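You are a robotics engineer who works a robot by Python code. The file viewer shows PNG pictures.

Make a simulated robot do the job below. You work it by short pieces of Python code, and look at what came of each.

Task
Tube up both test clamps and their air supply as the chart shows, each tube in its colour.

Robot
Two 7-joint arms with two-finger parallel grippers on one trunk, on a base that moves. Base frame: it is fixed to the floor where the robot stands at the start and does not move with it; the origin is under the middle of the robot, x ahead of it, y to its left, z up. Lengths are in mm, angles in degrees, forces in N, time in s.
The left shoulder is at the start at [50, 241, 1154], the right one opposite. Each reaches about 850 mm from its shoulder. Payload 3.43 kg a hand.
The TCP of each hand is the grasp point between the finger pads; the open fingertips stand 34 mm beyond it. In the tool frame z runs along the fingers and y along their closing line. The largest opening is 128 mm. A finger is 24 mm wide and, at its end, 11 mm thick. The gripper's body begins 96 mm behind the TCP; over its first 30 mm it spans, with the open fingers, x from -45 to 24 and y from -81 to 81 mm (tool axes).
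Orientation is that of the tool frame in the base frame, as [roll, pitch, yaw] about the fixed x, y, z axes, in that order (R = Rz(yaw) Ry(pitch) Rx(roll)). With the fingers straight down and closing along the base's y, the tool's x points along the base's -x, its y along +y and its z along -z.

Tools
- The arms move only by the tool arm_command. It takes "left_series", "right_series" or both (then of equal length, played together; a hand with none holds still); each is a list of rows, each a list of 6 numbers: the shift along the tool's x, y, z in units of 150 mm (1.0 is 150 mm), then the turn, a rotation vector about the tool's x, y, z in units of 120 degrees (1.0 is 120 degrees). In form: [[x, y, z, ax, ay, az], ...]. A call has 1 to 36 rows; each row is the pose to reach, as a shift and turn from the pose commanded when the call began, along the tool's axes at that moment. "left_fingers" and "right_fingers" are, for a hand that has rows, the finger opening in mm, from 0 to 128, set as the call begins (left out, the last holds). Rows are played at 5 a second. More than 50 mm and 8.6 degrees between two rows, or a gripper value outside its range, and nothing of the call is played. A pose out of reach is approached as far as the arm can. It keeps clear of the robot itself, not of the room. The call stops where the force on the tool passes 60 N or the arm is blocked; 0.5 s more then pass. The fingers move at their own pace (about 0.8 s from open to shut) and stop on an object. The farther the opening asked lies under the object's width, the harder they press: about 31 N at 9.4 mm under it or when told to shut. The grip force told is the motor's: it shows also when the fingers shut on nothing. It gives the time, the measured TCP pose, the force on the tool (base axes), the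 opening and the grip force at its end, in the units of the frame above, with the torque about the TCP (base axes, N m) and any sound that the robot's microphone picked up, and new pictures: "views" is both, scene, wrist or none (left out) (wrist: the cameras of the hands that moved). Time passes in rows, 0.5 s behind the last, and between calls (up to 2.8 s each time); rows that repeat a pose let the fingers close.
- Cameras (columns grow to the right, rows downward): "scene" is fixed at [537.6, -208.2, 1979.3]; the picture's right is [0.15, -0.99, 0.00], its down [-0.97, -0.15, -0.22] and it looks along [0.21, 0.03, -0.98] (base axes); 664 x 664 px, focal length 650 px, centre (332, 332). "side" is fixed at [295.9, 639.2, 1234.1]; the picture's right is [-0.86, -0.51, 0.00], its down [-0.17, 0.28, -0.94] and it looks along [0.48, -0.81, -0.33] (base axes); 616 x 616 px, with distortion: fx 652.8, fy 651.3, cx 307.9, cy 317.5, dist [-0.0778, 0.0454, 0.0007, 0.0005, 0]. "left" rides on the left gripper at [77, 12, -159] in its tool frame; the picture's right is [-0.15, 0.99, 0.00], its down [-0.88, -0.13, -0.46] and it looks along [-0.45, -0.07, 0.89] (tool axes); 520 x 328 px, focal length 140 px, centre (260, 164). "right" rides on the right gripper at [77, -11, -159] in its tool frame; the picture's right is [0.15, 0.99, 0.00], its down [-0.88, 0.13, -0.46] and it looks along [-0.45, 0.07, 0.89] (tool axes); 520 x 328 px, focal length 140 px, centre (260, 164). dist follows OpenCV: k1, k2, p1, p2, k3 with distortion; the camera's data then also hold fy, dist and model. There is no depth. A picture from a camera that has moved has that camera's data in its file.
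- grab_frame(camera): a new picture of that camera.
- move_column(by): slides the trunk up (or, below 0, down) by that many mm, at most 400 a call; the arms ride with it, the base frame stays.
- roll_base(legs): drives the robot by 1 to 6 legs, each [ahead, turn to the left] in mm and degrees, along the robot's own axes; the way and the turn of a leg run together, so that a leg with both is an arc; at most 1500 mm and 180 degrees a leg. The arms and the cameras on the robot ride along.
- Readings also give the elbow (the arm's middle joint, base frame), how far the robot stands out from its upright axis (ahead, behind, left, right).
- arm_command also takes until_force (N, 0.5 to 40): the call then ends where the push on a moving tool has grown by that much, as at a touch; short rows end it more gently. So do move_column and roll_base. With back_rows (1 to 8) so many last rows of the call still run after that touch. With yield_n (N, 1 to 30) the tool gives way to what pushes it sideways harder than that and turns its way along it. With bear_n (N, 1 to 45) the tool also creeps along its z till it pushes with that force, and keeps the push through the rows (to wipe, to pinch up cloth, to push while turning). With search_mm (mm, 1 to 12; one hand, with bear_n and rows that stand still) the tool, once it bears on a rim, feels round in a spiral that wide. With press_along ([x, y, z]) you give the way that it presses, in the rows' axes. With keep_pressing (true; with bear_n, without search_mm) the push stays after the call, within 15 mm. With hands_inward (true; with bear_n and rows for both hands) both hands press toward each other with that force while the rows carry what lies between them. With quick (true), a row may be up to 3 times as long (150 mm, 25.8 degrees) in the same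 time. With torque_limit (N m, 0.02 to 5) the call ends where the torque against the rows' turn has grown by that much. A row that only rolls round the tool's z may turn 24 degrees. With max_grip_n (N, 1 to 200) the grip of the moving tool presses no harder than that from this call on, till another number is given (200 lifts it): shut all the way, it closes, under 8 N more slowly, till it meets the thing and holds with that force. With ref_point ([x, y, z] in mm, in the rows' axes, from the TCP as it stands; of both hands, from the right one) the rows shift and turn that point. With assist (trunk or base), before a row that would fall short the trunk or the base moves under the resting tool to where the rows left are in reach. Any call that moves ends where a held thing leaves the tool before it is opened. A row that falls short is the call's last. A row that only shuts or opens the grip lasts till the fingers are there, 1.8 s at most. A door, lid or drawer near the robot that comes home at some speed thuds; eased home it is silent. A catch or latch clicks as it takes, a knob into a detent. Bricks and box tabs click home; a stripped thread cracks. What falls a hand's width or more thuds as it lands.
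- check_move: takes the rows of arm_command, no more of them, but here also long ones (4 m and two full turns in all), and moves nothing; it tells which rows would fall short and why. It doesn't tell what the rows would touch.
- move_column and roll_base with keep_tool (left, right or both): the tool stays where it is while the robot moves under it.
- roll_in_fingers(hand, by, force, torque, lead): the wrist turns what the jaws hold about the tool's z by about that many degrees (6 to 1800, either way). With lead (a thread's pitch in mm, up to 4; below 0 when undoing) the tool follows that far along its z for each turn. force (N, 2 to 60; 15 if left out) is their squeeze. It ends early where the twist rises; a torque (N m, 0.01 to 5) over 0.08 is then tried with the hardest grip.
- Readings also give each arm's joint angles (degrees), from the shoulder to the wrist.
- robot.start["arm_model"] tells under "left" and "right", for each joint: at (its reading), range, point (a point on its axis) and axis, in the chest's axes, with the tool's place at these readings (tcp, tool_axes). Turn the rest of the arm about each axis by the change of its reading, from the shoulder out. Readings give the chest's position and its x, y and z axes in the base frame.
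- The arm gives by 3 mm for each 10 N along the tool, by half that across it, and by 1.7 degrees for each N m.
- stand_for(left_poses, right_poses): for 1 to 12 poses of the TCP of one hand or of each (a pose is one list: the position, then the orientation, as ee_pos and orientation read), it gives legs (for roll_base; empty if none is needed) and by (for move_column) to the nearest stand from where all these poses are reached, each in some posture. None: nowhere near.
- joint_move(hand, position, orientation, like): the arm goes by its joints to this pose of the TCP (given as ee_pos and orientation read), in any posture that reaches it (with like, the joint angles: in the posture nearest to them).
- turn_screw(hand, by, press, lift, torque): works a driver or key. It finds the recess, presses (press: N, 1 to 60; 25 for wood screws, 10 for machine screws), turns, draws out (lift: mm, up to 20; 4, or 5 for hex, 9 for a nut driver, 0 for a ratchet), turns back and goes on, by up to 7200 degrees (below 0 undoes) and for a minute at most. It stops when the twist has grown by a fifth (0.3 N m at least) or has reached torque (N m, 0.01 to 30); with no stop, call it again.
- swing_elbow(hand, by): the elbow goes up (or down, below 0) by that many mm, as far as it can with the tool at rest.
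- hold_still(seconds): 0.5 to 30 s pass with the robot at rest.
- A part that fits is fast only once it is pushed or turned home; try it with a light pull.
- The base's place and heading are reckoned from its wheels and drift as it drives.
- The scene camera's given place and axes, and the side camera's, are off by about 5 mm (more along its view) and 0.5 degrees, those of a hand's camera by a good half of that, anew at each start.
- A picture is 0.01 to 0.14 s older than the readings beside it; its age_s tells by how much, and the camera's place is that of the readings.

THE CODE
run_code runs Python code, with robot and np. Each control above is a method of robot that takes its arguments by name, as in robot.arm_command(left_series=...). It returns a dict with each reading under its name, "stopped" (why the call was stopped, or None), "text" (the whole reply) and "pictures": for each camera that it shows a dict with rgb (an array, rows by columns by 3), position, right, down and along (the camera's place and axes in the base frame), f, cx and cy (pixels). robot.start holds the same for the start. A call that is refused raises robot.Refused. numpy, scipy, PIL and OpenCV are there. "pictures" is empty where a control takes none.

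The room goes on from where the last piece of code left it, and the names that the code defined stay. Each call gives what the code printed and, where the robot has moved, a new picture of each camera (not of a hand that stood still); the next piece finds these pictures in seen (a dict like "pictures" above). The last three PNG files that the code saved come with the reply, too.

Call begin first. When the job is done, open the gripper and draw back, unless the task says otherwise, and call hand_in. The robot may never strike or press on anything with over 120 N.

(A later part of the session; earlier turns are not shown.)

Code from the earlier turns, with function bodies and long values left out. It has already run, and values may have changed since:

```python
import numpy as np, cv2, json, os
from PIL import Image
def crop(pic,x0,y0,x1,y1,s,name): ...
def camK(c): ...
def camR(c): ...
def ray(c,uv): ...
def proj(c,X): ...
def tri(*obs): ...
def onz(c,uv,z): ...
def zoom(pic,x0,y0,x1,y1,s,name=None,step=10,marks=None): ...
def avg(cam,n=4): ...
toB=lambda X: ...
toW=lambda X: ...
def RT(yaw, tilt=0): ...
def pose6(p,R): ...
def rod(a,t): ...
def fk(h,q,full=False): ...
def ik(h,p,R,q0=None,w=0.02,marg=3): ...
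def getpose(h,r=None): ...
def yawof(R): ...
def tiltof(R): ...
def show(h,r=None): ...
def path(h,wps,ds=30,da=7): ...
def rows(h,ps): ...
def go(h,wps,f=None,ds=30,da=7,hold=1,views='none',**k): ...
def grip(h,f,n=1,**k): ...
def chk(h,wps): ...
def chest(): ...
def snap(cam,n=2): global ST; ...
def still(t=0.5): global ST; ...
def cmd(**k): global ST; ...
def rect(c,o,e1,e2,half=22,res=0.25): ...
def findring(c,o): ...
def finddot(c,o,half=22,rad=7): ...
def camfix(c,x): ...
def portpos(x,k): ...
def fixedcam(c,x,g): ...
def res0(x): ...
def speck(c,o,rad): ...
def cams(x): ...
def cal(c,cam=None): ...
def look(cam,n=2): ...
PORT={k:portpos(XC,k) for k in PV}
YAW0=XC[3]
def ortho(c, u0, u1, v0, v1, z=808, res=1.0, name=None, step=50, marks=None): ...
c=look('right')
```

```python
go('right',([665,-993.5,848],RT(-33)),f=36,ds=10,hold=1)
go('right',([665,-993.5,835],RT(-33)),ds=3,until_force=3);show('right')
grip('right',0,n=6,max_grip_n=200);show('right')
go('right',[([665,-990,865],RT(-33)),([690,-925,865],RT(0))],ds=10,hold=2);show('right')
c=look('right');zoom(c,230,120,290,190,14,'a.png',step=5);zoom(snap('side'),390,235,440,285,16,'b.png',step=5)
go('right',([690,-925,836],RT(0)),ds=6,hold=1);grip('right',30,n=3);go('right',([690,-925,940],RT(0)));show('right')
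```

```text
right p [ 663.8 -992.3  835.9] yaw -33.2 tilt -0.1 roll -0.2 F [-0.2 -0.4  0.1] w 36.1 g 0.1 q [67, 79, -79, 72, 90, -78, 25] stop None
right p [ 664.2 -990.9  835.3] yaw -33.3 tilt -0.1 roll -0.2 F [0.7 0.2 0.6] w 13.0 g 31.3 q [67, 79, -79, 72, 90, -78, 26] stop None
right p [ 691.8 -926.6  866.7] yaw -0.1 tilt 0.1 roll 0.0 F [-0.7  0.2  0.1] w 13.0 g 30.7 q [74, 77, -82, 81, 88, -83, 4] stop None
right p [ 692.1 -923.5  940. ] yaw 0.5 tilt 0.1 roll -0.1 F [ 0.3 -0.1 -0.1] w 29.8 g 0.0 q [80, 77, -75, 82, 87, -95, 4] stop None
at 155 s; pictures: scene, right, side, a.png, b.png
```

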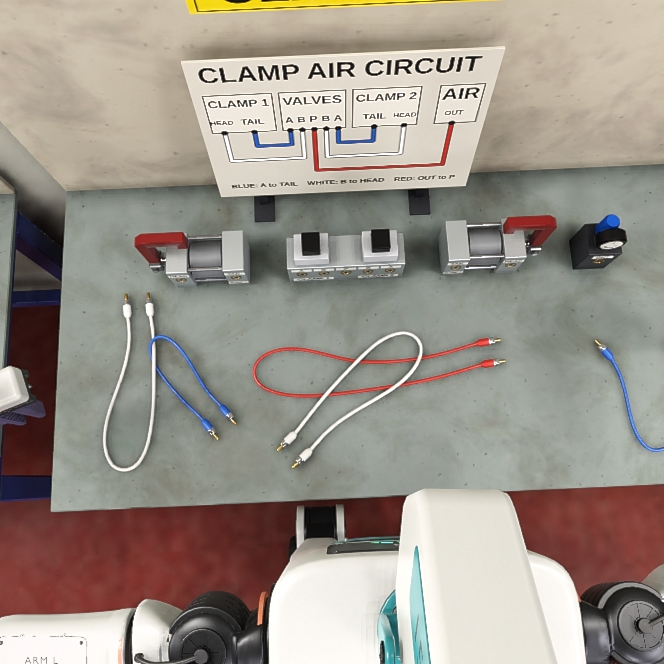

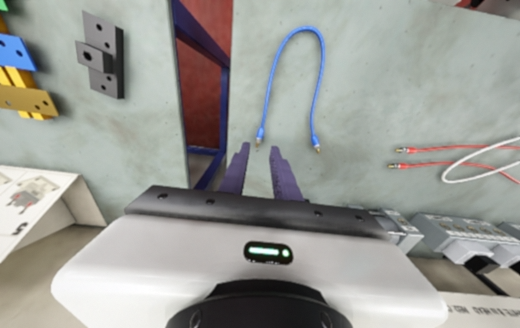

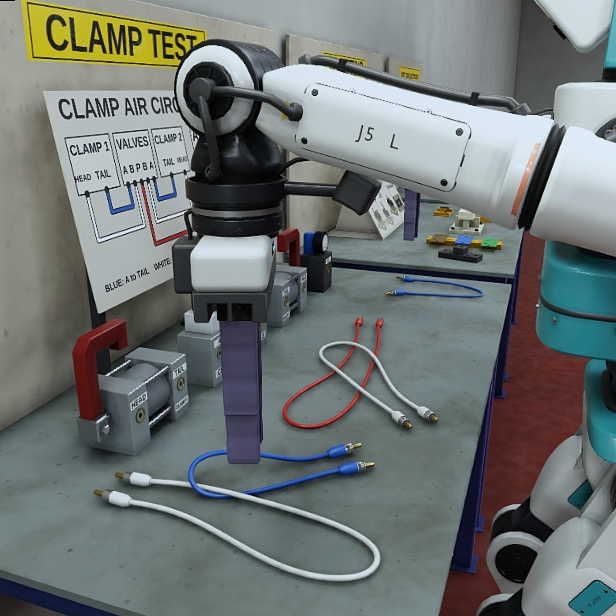

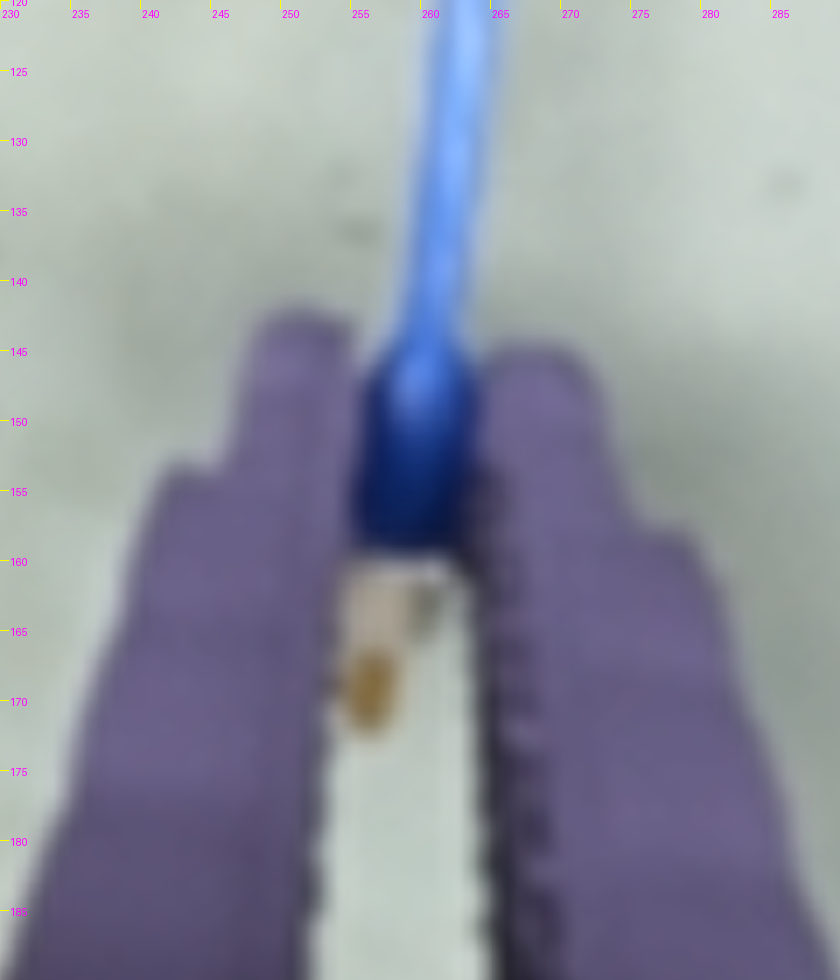

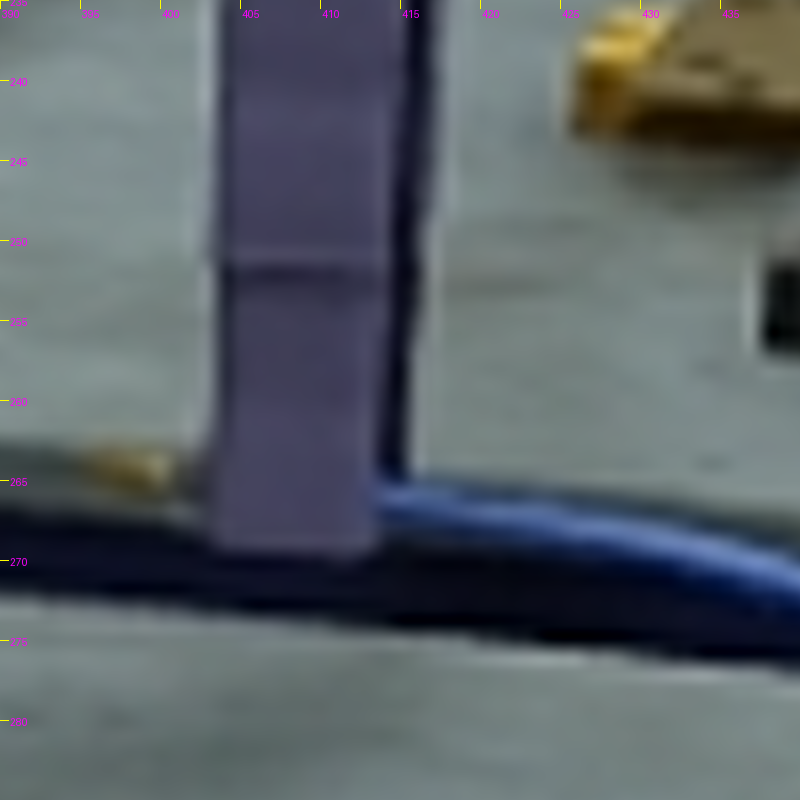

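```python
def meanpose(h,n=3):
    ps=[];Rs=[]
    for i in range(n):
        grip_r=robot.hold_still(seconds=0.5);p,R=getpose(h,grip_r);ps.append(p);Rs.append(R)
    print(np.round(ps,1).tolist())
meanpose('right')
go('right',([620,-850,1000],RT(0)))
r=robot.move_column(by=45);ST=r;print(r['trunk travel left (down, up)'])
go('left',[([650,-100,1000],RT(30)),([733,-453,950],RT(50)),([733,-453,865],RT(50))],f=36,hold=2);show('left')
c=look('left');ortho(c,640,800,-530,-370,806,0.2,'a.png',step=10,marks=[getpose('left')[0]])
```

```text
[[692.0, -923.5, 939.8], [691.9, -923.6, 939.8], [691.9, -923.6, 939.8]]
[-376.0, 25.0]
left p [ 731.8 -452.   868.7] yaw 49.9 tilt -0.1 roll -0.2 F [ 0.6  0.4 -0.2] w 35.7 g 0.0 q [78, -2, -93, 66, 80, -83, 119] stop None
at 164 s; pictures: scene, right, left, side, a.png
```

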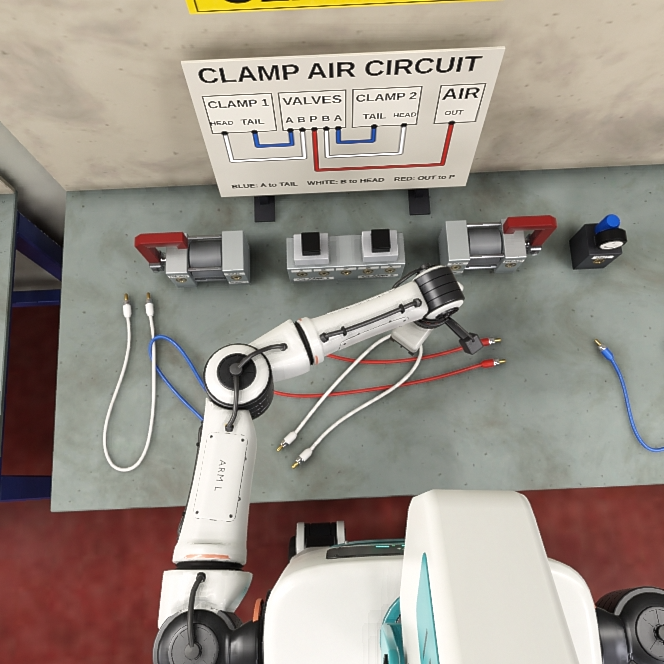

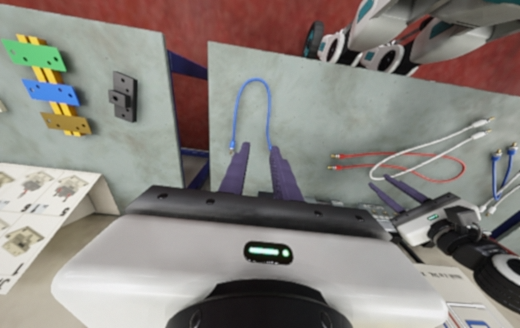

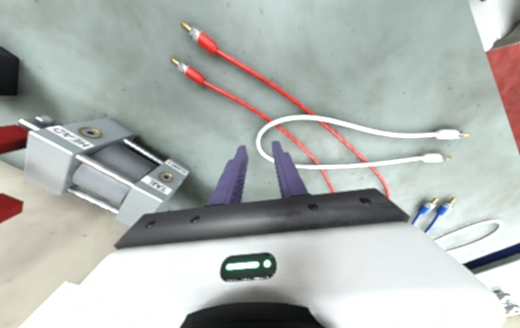

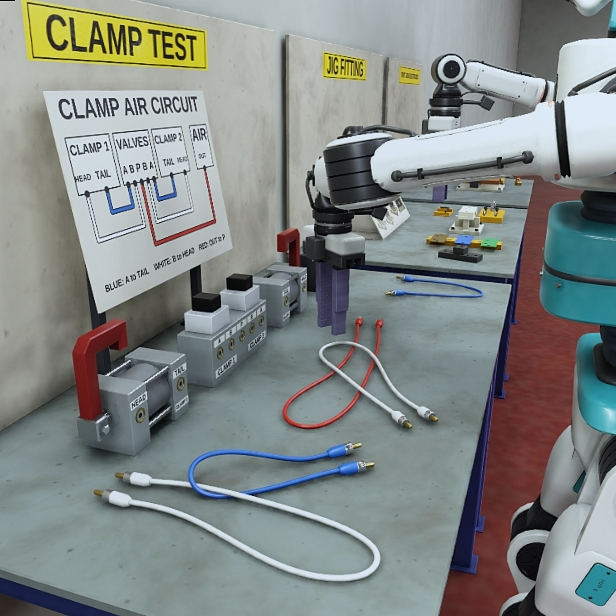

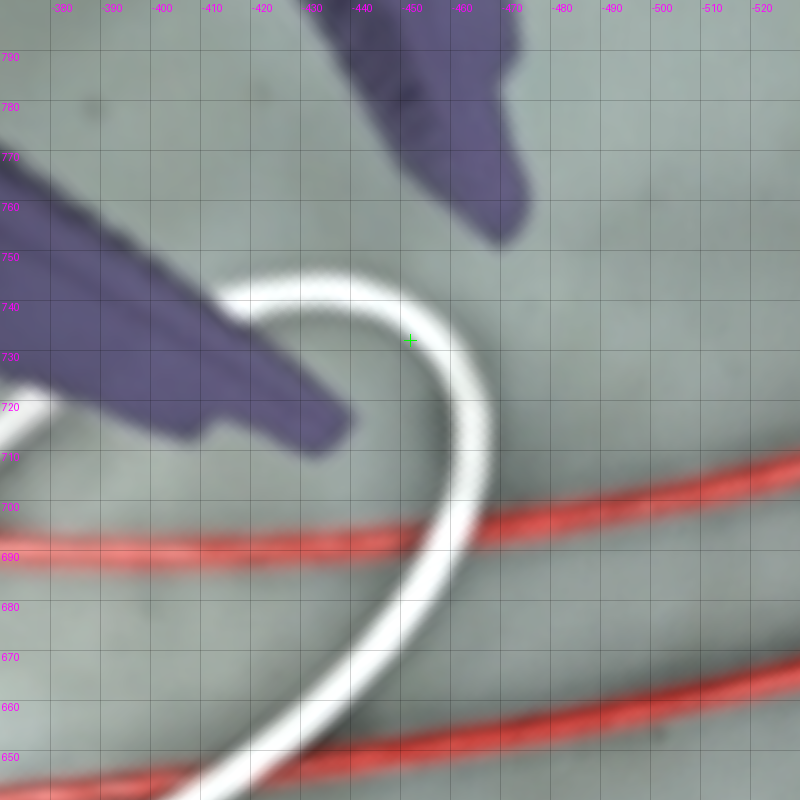

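```python
go('left',([734,-453.5,846],RT(50)),f=30,ds=10)
go('left',([734,-453.5,835],RT(50)),ds=3,until_force=3);show('left')
grip('left',0,n=6,max_grip_n=18);show('left')
go('left',[([730,-445,900],RT(50)),([700,-400,1030],RT(50))],ds=15,hold=2);show('left')
chk('left',[([660,-330,1130],RT(50)),([680,-280,1190],RT(20)),([790,-225,1190],RT(-88))])
```

```text
left p [ 734.1 -455.7  837. ] yaw 49.9 tilt 0.3 roll 0.2 F [-0.8 -0.6 -0.3] w 29.8 g 0.0 q [75, -4, -95, 62, 78, -80, 118] stop None
left p [ 734.1 -455.8  837. ] yaw 50.4 tilt 0.3 roll 0.1 F [-0.4 -0.8 -0.9] w 5.4 g 16.2 q [75, -4, -95, 62, 78, -80, 118] stop None
left p [ 700.9 -399.4 1028.7] yaw 49.9 tilt 0.2 roll 0.3 F [-0.5  0.2 -0.1] w 5.4 g 16.5 q [93, 10, -83, 86, 92, -98, 127] stop None
every row is in reach
at 173 s; pictures: scene, left, side
```

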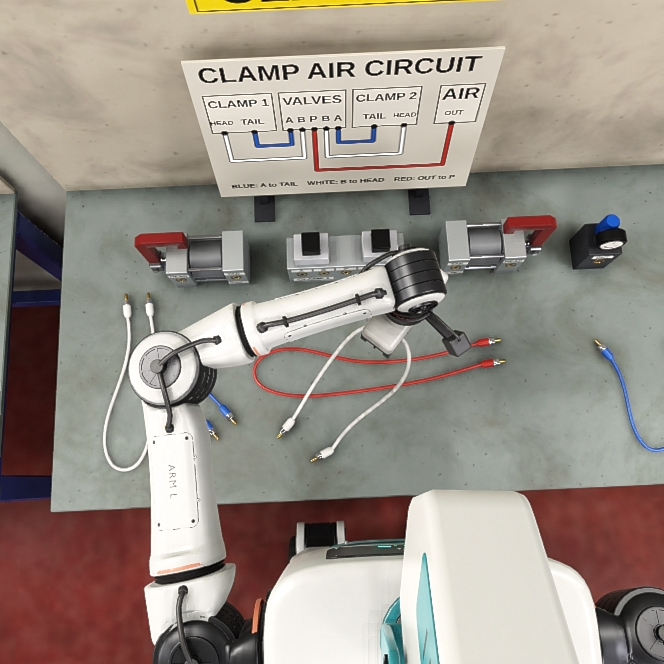

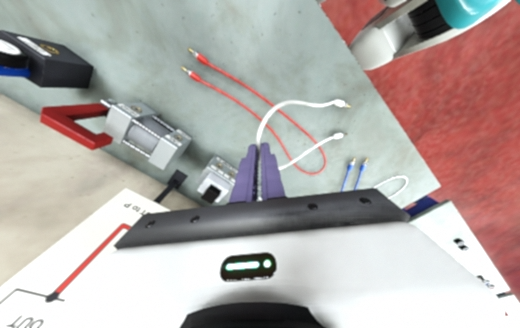

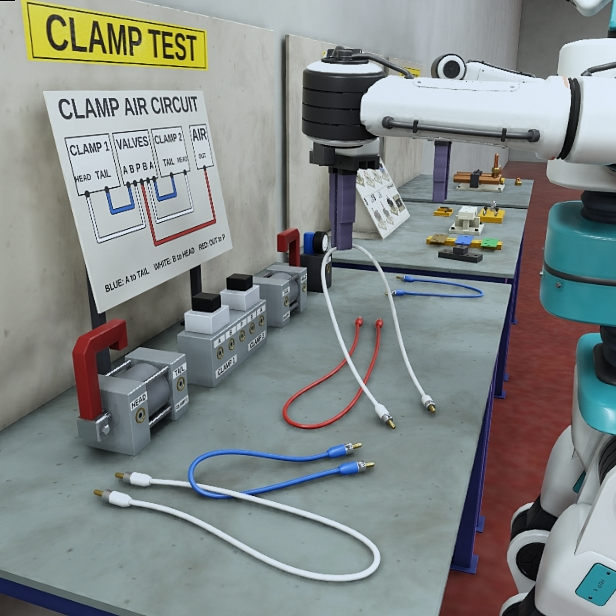

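```python
go('left',[([650,-330,1120],RT(50)),([660,-310,1195],RT(40)),([720,-260,1195],RT(-25)),([790,-215,1195],RT(-90))],ds=10,da=4,hold=4);show('left')
still(4)
```

```text
left p [ 789.4 -215.  1195.2] yaw -89.9 tilt -0.1 roll -0.2 F [ 0.3 -0.2 -1.1] w 5.4 g 16.9 q [116, 25, -91, 65, 108, -108, -47] stop None
at 191 s; pictures: scene, left, side
```

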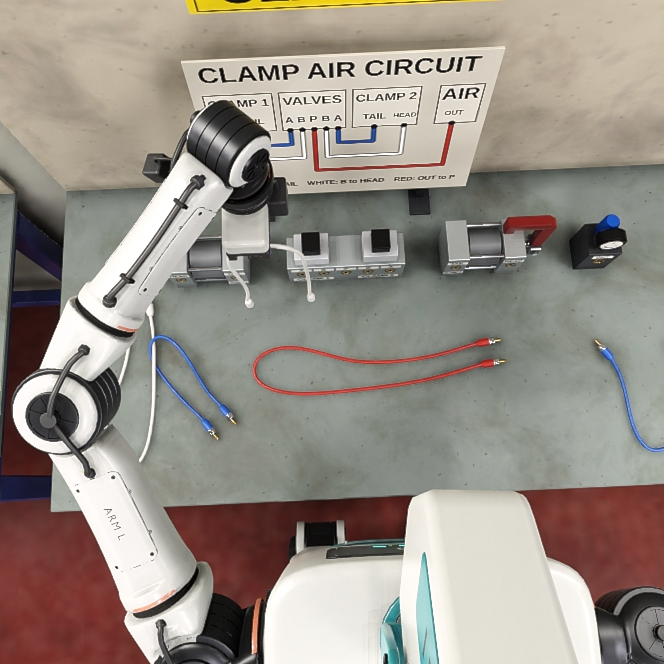

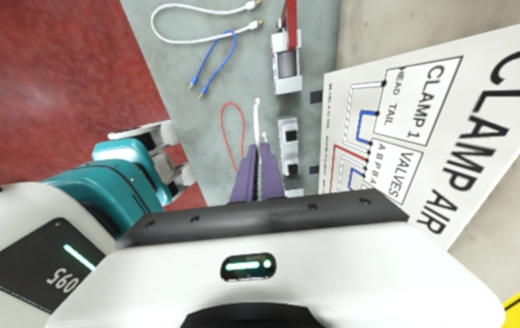

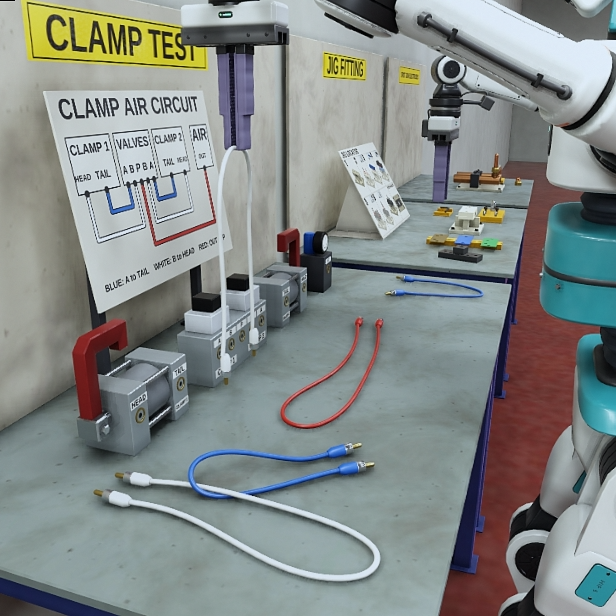

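```python
go('left',([770,-70,1205],RT(-90)),ds=10,hold=2);show('left')
def pluginfo(c,tip,back,z=808):
    t=toB(onz(c,tip,z));b=toB(onz(c,back,z));d=t-b;return t,b,np.degrees(np.arctan2(d[1],d[0]))
def dirv(y):return np.array([np.cos(np.radians(y)),np.sin(np.radians(y)),0])
go('right',([679,-583,885],RT(-84)),f=34,hold=2);show('right')
c=look('right');ortho(c,630,760,-660,-520,807.5,0.2,'a.png',step=10,marks=[getpose('right')[0]])
```

```text
left p [ 769.3  -70.5 1207. ] yaw -89.9 tilt -0.1 roll -0.2 F [ 0.7  0.2 -1.4] w 5.4 g 16.5 q [122, 42, -100, 69, 108, -110, -62] stop None
right p [ 680.7 -583.1  885.5] yaw -84.2 tilt 0.1 roll -0.4 F [ 0.1  0.3 -0.4] w 34.1 g 0.1 q [64, 45, -75, 109, 72, -93, 145] stop None
at 203 s; pictures: scene, right, left, side, a.png
```

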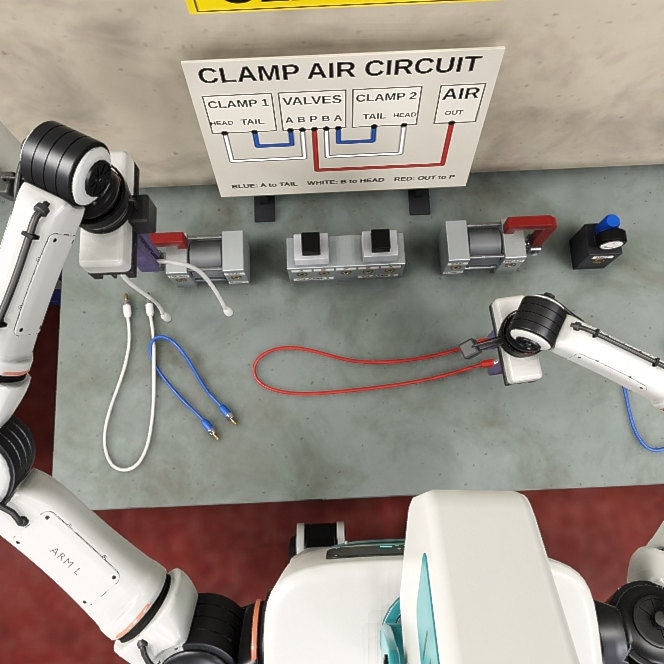

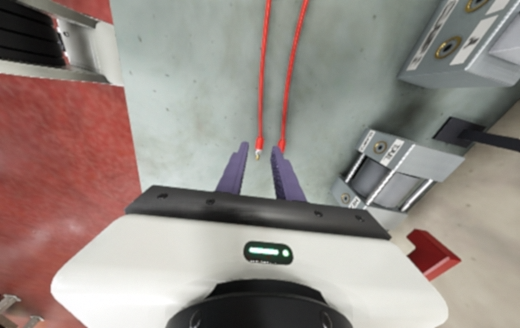

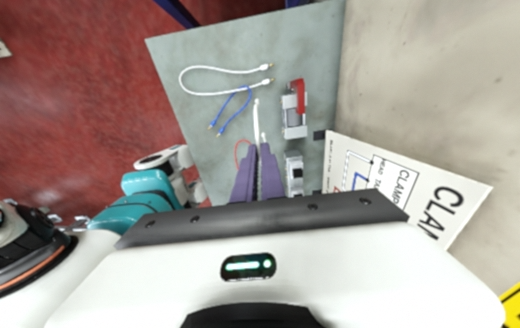

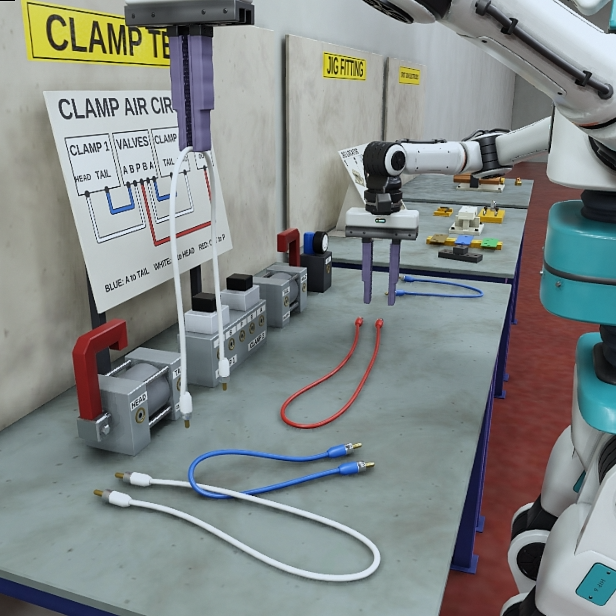

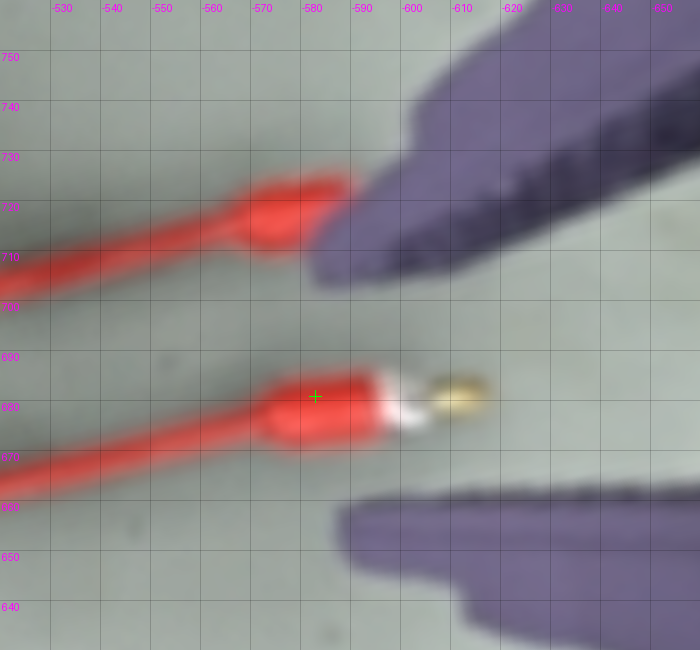

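```python
def grasp(h,u,v,yaw,w=28,z=835.3,fmax=200):
    R=RT(yaw)
    go(h,([u,v,856],R),f=w,ds=15,hold=2)
    go(h,([u,v,z+4],R),ds=5,hold=1,until_force=4)
    if ST['stopped']:show(h);raise RuntimeError('touched early')
    go(h,([u,v,z],R),ds=2,hold=1,until_force=3);show(h)
    grip(h,0,n=6,max_grip_n=fmax);show(h)
def release(h,w=28,up=70):
    grip(h,w,n=3);p,R=getpose(h);go(h,(p+[0,0,up],R),ds=15)
grasp('right',678.6,-586,-85)
go('right',[([675,-590,860],RT(-85)),([560,-640,860],RT(-110)),([520,-700,855],RT(-95)),([530,-745,850],RT(-80)),([530,-745,836],RT(-80))],ds=12,hold=2);show('right')
release('right')
go('right',([640,-760,1000],RT(-60)))
```

```text
right p [ 677.7 -585.   836.2] yaw -85.2 tilt 0.1 roll 0.1 F [-0.5 -0.   0.2] w 27.8 g 0.1 q [60, 44, -78, 106, 67, -87, 145] stop None
right p [ 677.8 -585.2  835.9] yaw -85.2 tilt 0.1 roll 0.1 F [-0.5  0.1 -1.6] w 13.0 g 30.8 q [60, 44, -78, 106, 67, -87, 145] stop None
right p [ 529.7 -743.9  835.2] yaw -80.2 tilt -0.0 roll 0.0 F [ 0.5 -0.5 -0.3] w 13.0 g 30.6 q [27, 87, -57, 132, 67, -70, 128] stop None
at 222 s; pictures: scene, right, side
```

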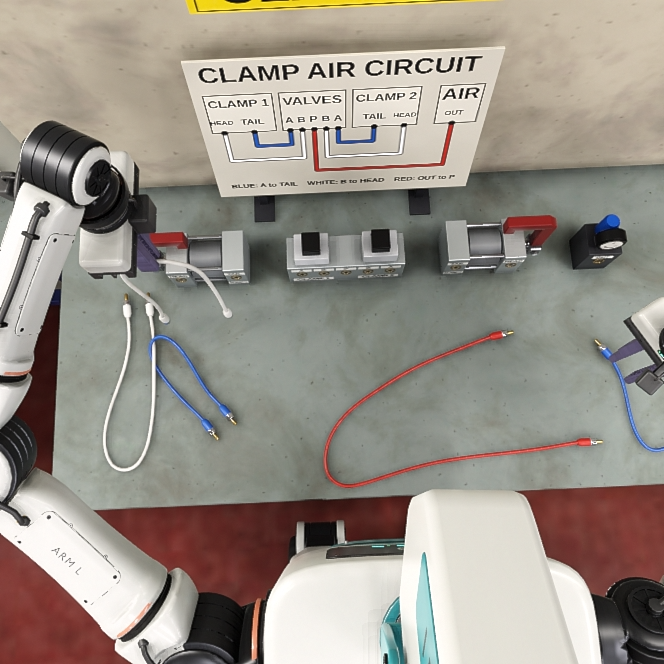

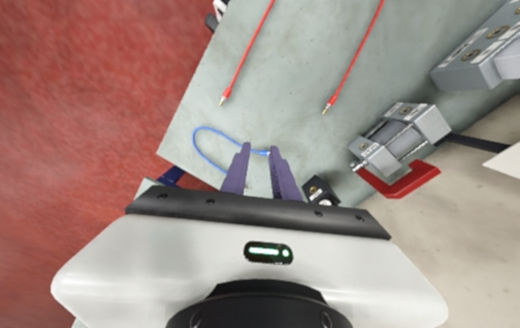

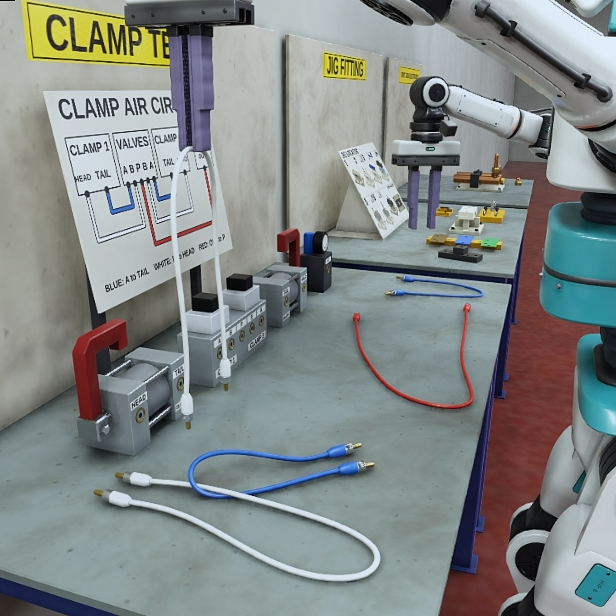

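```python
S=look('scene');ortho(S,430,900,-900,-200,807.5,0.6,'a.png')
def findplug(c,u,v,yaw,col,z=807.5,rad=14,dy=24,name=None):
    # fit a plug model (origin 32 mm behind the tip) in a top view; returns u,v,yaw
    res=.5;H=70
    I=np.array(ortho(c,u-H,u+H,v-H,v+H,z,res,step=10000)).astype(np.float32)
    r,g,b=I[...,0],I[...,1],I[...,2]
    bg=np.median(I.reshape(-1,3),0)
    if col=='red':m=np.clip((r-g-15)/60,0,1)
    elif col=='blue':m=np.clip((b-r-25)/50,0,1)*(g>r+10)
    else:m=np.clip((I.min(2)-bg.max()-12)/25,0,1)
    gold=np.clip((r-b-12)/35,0,1)*(g>0.68*r)
    t=np.arange(-40,40+1e-6,res);vv,uu=np.meshgrid(-t,-t);best=None
    for y in np.arange(yaw-dy,yaw+dy+.1,1.):
        a=uu*np.cos(np.radians(y))+vv*np.sin(np.radians(y));l=np.abs(-uu*np.sin(np.radians(y))+vv*np.cos(np.radians(y)))
        rs=np.where(a>-8,7.3,np.where(a>-14,7.3+(a+8)*.6,3.3))
        sl=((a<10)&(a>-16)&(l<rs)).astype(np.float32);ar=((a<(12 if col=='white' else 15))&(a>-16)&(l<11)).astype(np.float32)
        pin=((a>19)&(a<32)&(l<3)).astype(np.float32);pa=((a>19)&(a<37)&(l<7)).astype(np.float32)
        s=cv2.matchTemplate(m,2*sl-ar,cv2.TM_CCORR)+2*cv2.matchTemplate(gold,3*pin-pa,cv2.TM_CCORR)
        n=s.shape[0];gg=H-40-np.arange(n)*res;s[np.hypot(*np.meshgrid(gg,gg))>rad]=-1e9
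        j,i=np.unravel_index(s.argmax(),s.shape)
        if best is None or s[j,i]>best[0]:best=(s[j,i],u+gg[j],v+gg[i],y)
    _,U,Vv,Y=best;d=dirv(Y);p=np.array([U,Vv,0])
    if name:ortho(c,U-60,U+60,Vv-60,Vv+60,z,.2,name,step=10,marks=[p+d*k for k in(-14,0,10,19,32)])
    print('plug %.1f %.1f yaw %.0f score %.0f'%(U,Vv,Y,best[0]));return float(U),float(Vv),float(Y)
t,b,y=pluginfo(S,(514,332),(489,338));print(t,b,y);p=t-32*dirv(y)
U,Vv,Y=findplug(S,p[0],p[1],y,'red',name='b.png')
go('right',([U,Vv,880],RT(Y)),f=34,hold=2);show('right')
U,Vv,Y=findplug(look('right'),U,Vv,Y,'red',rad=6,dy=10,name='c.png')
```

```text
[ 734.11450993 -638.99782466  808.        ] [ 724.68955888 -592.04346524  808.        ] -78.65008763250358
plug 729.8 -606.6 yaw -80 score 2136
right p [ 730.5 -606.6  877.6] yaw -79.6 tilt 0.1 roll -0.1 F [-0.1 -0.7  0. ] w 33.9 g 0.1 q [53, 38, -56, 96, 62, -101, 126] stop None
plug 728.3 -606.6 yaw -80 score 1833
at 225 s; pictures: scene, right, side, a.png, b.png, c.png
```

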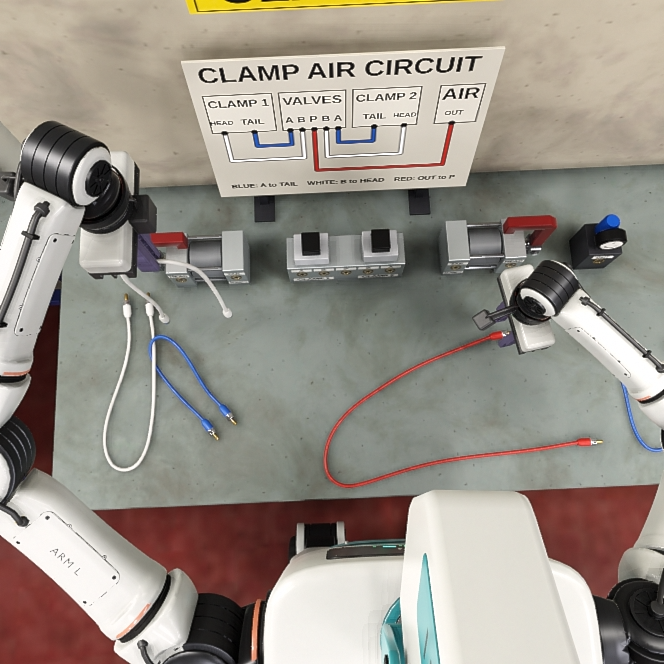

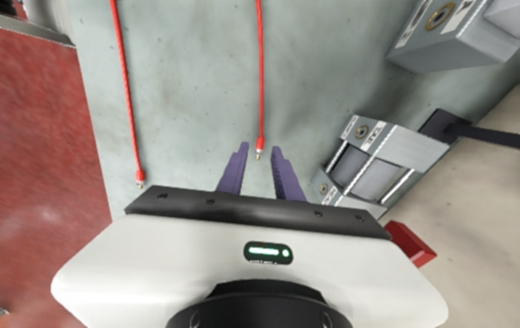

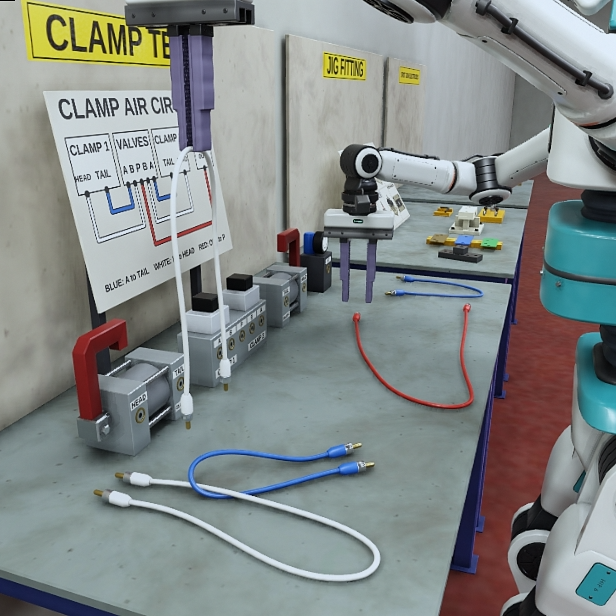

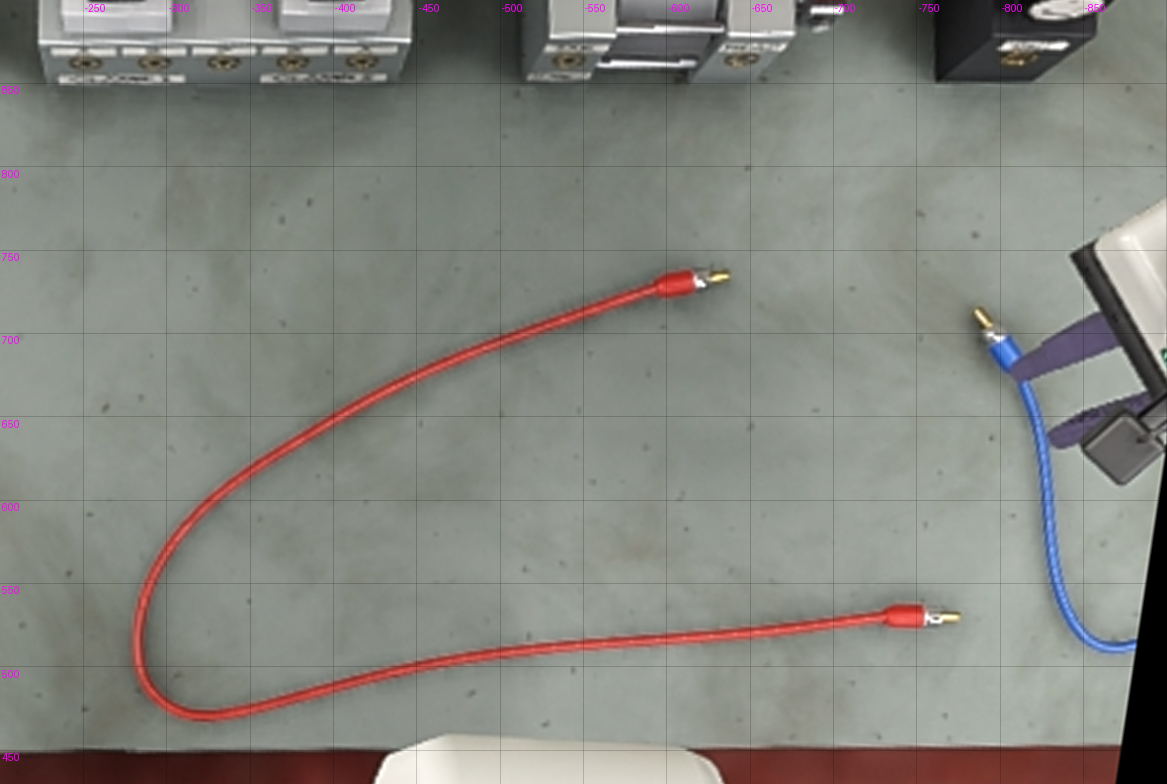

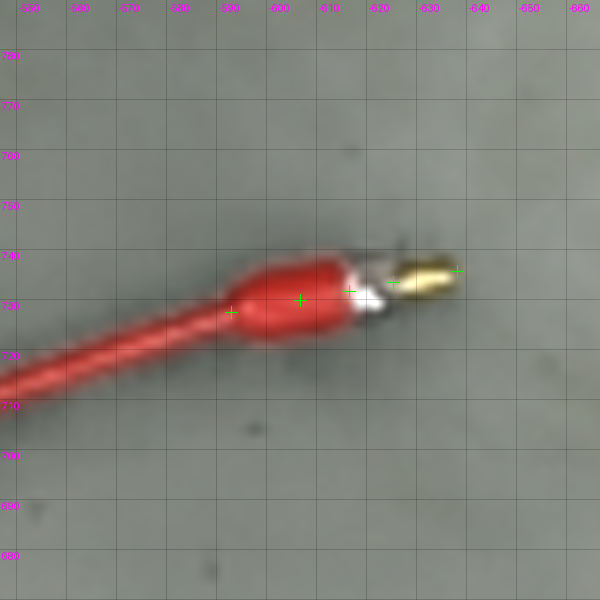

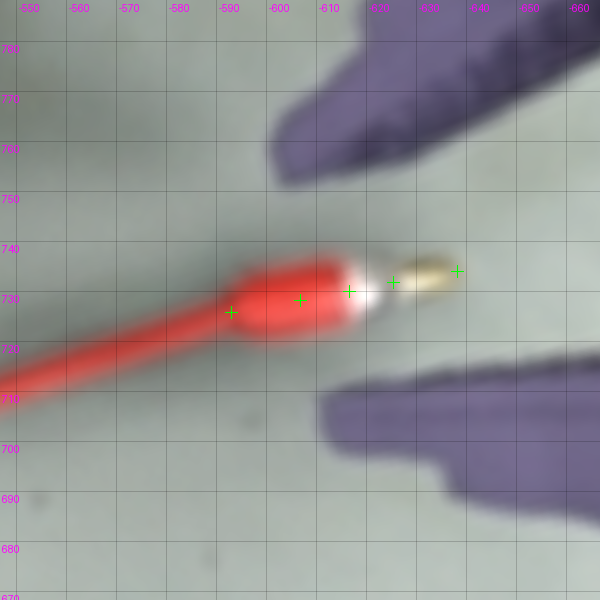

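```python
r=robot.swing_elbow(hand='right',by=100);ST=r;show('right');print(ST['right_elbow'])
U,Vv,Y=findplug(S,530,-745,-88,'red')
go('right',[([600,-700,900],RT(Y)),([U,Vv,880],RT(Y))],f=34,hold=2);show('right')
U,Vv,Y=findplug(look('right'),U,Vv,Y,'red',rad=6,dy=10,name='c.png')
grasp('right',U,Vv,Y)
go('right',[([U,Vv,880],RT(Y)),([640,-770,890],RT(-50)),([740,-793,885],RT(-15)),([795,-793,877],RT(YAW0))],ds=12,hold=3);show('right')
def toolpt(h,t):
    p,R=getpose(h);return p+R@np.array(t,float)
def views(h,port,tip=(-32,0,27.5),n=3):
    global cH,cD,cS
    cH=look(h,n);cD=look('side',n);cS=look('scene',n)
    T=toolpt(h,tip);pts=[toW(T),toW(toolpt(h,(0,0,34))),toW(PORT[port])];ims=[]
    for c in(cH,cD,cS):
        m=[proj(c,p) for p in pts];cc=np.round(m[0]);print(c['cam'],'pred tip',m[0].round(1),'port',m[2].round(1))
        ims.append(np.array(zoom(c,cc[0]-22,cc[1]-25,cc[0]+26,cc[1]+25,11,step=5,marks=m)))
    Image.fromarray(np.hstack(ims)).save('a.png')
views('right','OUT')
```

```text
right p [ 730.8 -605.1  876.1] yaw -79.5 tilt 0.3 roll 0.1 F [-0.6  0.3  1.3] w 33.9 g 0.0 q [81, 44, -96, 97, 82, -80, 134] stop None
[687.6, -711.1, 1170.9]
plug 530.5 -744.5 yaw -92 score 1978
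right p [ 528.  -743.2  884.2] yaw -92.2 tilt -0.0 roll -0.1 F [ 0.6 -0.4  0.2] w 33.9 g 0.0 q [76, 91, -98, 136, 74, -75, 139] stop None
plug 530.0 -743.0 yaw -88 score 1563
right p [ 529.6 -743.1  835.1] yaw -87.4 tilt 0.1 roll 0.1 F [ 0.3 -0.8 -0.4] w 28.0 g 0.1 q [70, 87, -102, 132, 66, -68, 137] stop None
right p [ 529.6 -743.1  835. ] yaw -87.4 tilt -0.0 roll 0.1 F [-0.4  0.8 -0.2] w 12.8 g 31.5 q [70, 87, -102, 132, 66, -68, 137] stop None
right p [ 794.4 -795.5  876.6] yaw 0.2 tilt 0.3 roll -0.1 F [ 0.3  0.3 -0.4] w 12.8 g 30.9 q [80, 52, -93, 70, 88, -78, 18] stop None
right pred tip [256.7 171.4] port [256. 185.]
side pred tip [338.5 269.3] port [327.6 268.2]
scene pred tip [601.2 273.9] port [598.3 260.5]
at 241 s; pictures: scene, right, side, c.png, a.png
```

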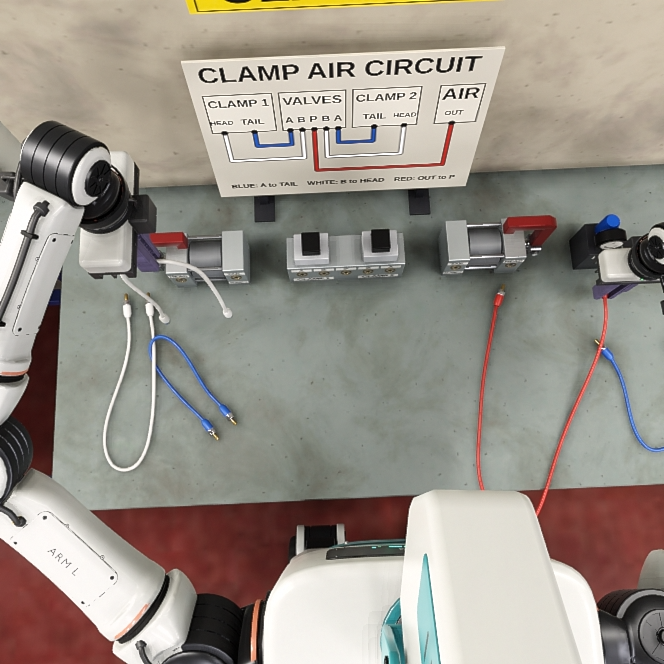

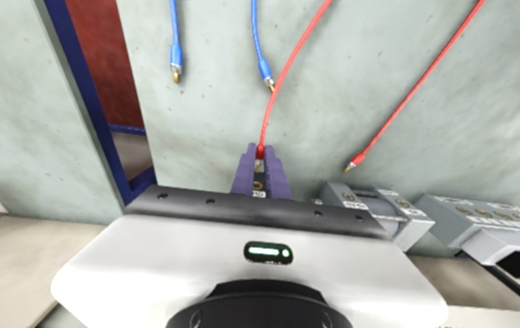

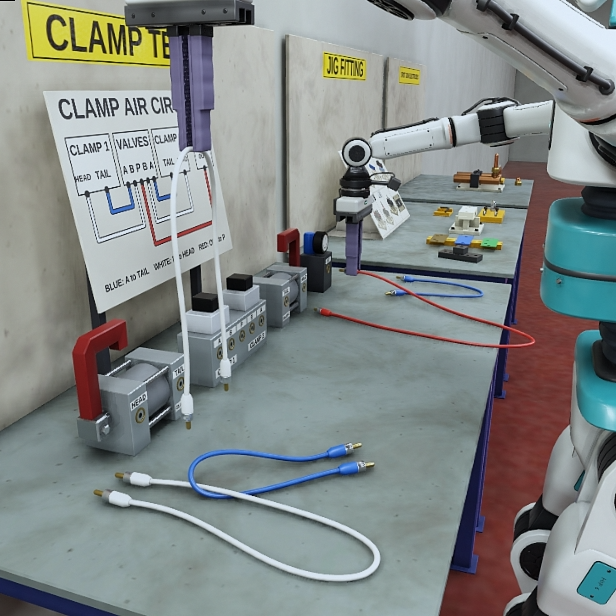

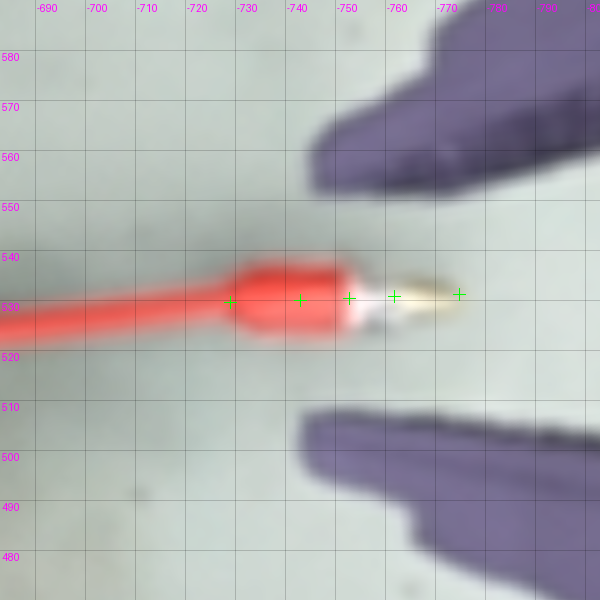

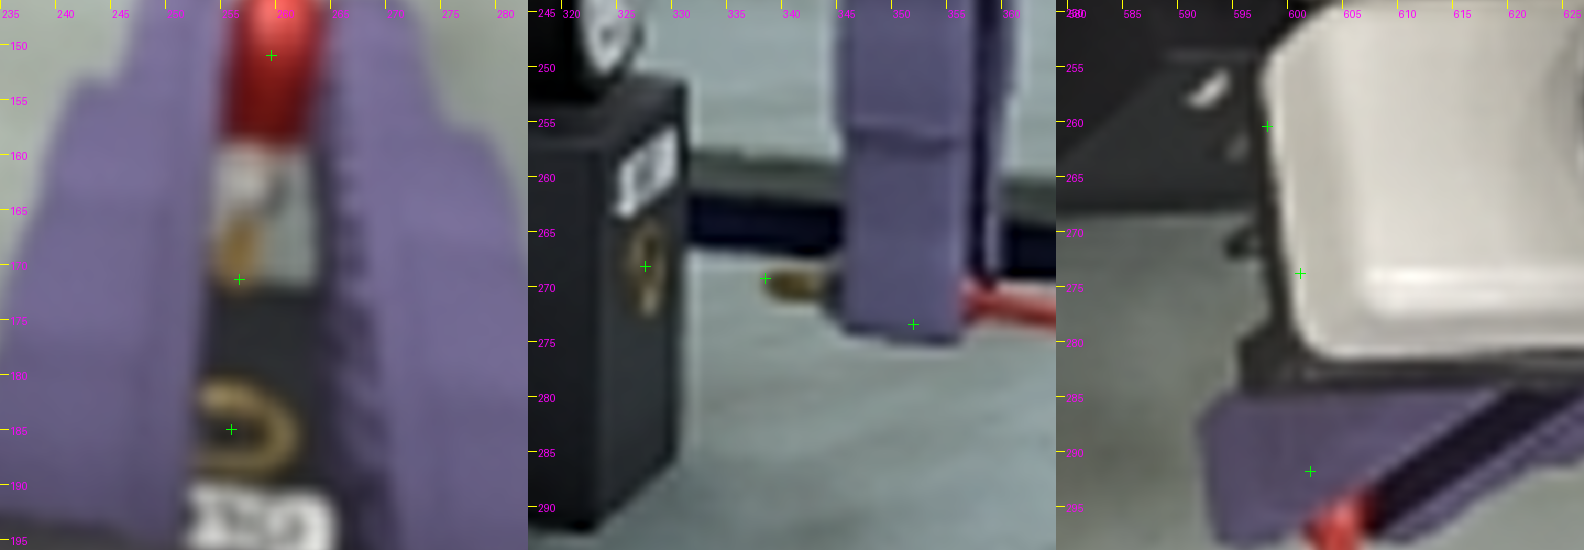

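```python
def align(h,port,tip,gap=5,tilt=0,yaw=0,tries=3):
    R=RT(YAW0+yaw,tilt);p=PORT[port]-dirv(YAW0)*gap-R@np.array(tip,float)
    for i in range(tries):
        go(h,(p,R),ds=5,hold=3);e=toolpt(h,tip)-(PORT[port]-dirv(YAW0)*gap)
        if np.hypot(e[1],e[2])<0.7:break
    print('align err',e.round(1));show(h)
def push(h,port,tip,d,F,ds=1.5,**k):
    p,R=getpose(h);go(h,(p+dirv(YAW0)*d,R),ds=ds,hold=2,until_force=F,**k)
    print('tip-port',(toolpt(h,tip)-PORT[port]).round(1));show(h)
TIP=(-32,0,27.8)
align('right','OUT',TIP)
push('right','OUT',TIP,20,6)
views('right','OUT',TIP)
```

```text
align err [-0.4 -0.3 -0.6]
right p [ 814.5 -793.6  877.2] yaw 0.4 tilt 0.0 roll 0.1 F [-0.9  0.8  0.2] w 12.8 g 31.6 q [80, 48, -92, 62, 89, -78, 14] stop None
  >> ["stopped in row 9 (right hand): the force on the tool changed by as much as was asked; the commanded pose now lies on the row's line, as far along as the tool got"]
tip-port [ 0.5 -0.5 -1.4]
right p [ 820.6 -794.   876.6] yaw 0.6 tilt -0.3 roll 0.2 F [-1.1  0.4  0.9] w 12.8 g 31.4 q [80, 46, -92, 59, 89, -79, 12] stop stopped in row 9 (right hand): the force on the tool changed by as much as was asked; the commanded pose now lies on the row's line, as far along as the tool got
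right pred tip [256.2 170.8] port [256.6 171. ]
side pred tip [327.5 268.8] port [327.6 268.2]
scene pred tip [598.2 260.4] port [598.3 260.5]
at 246 s; pictures: scene, right, side, a.png
```

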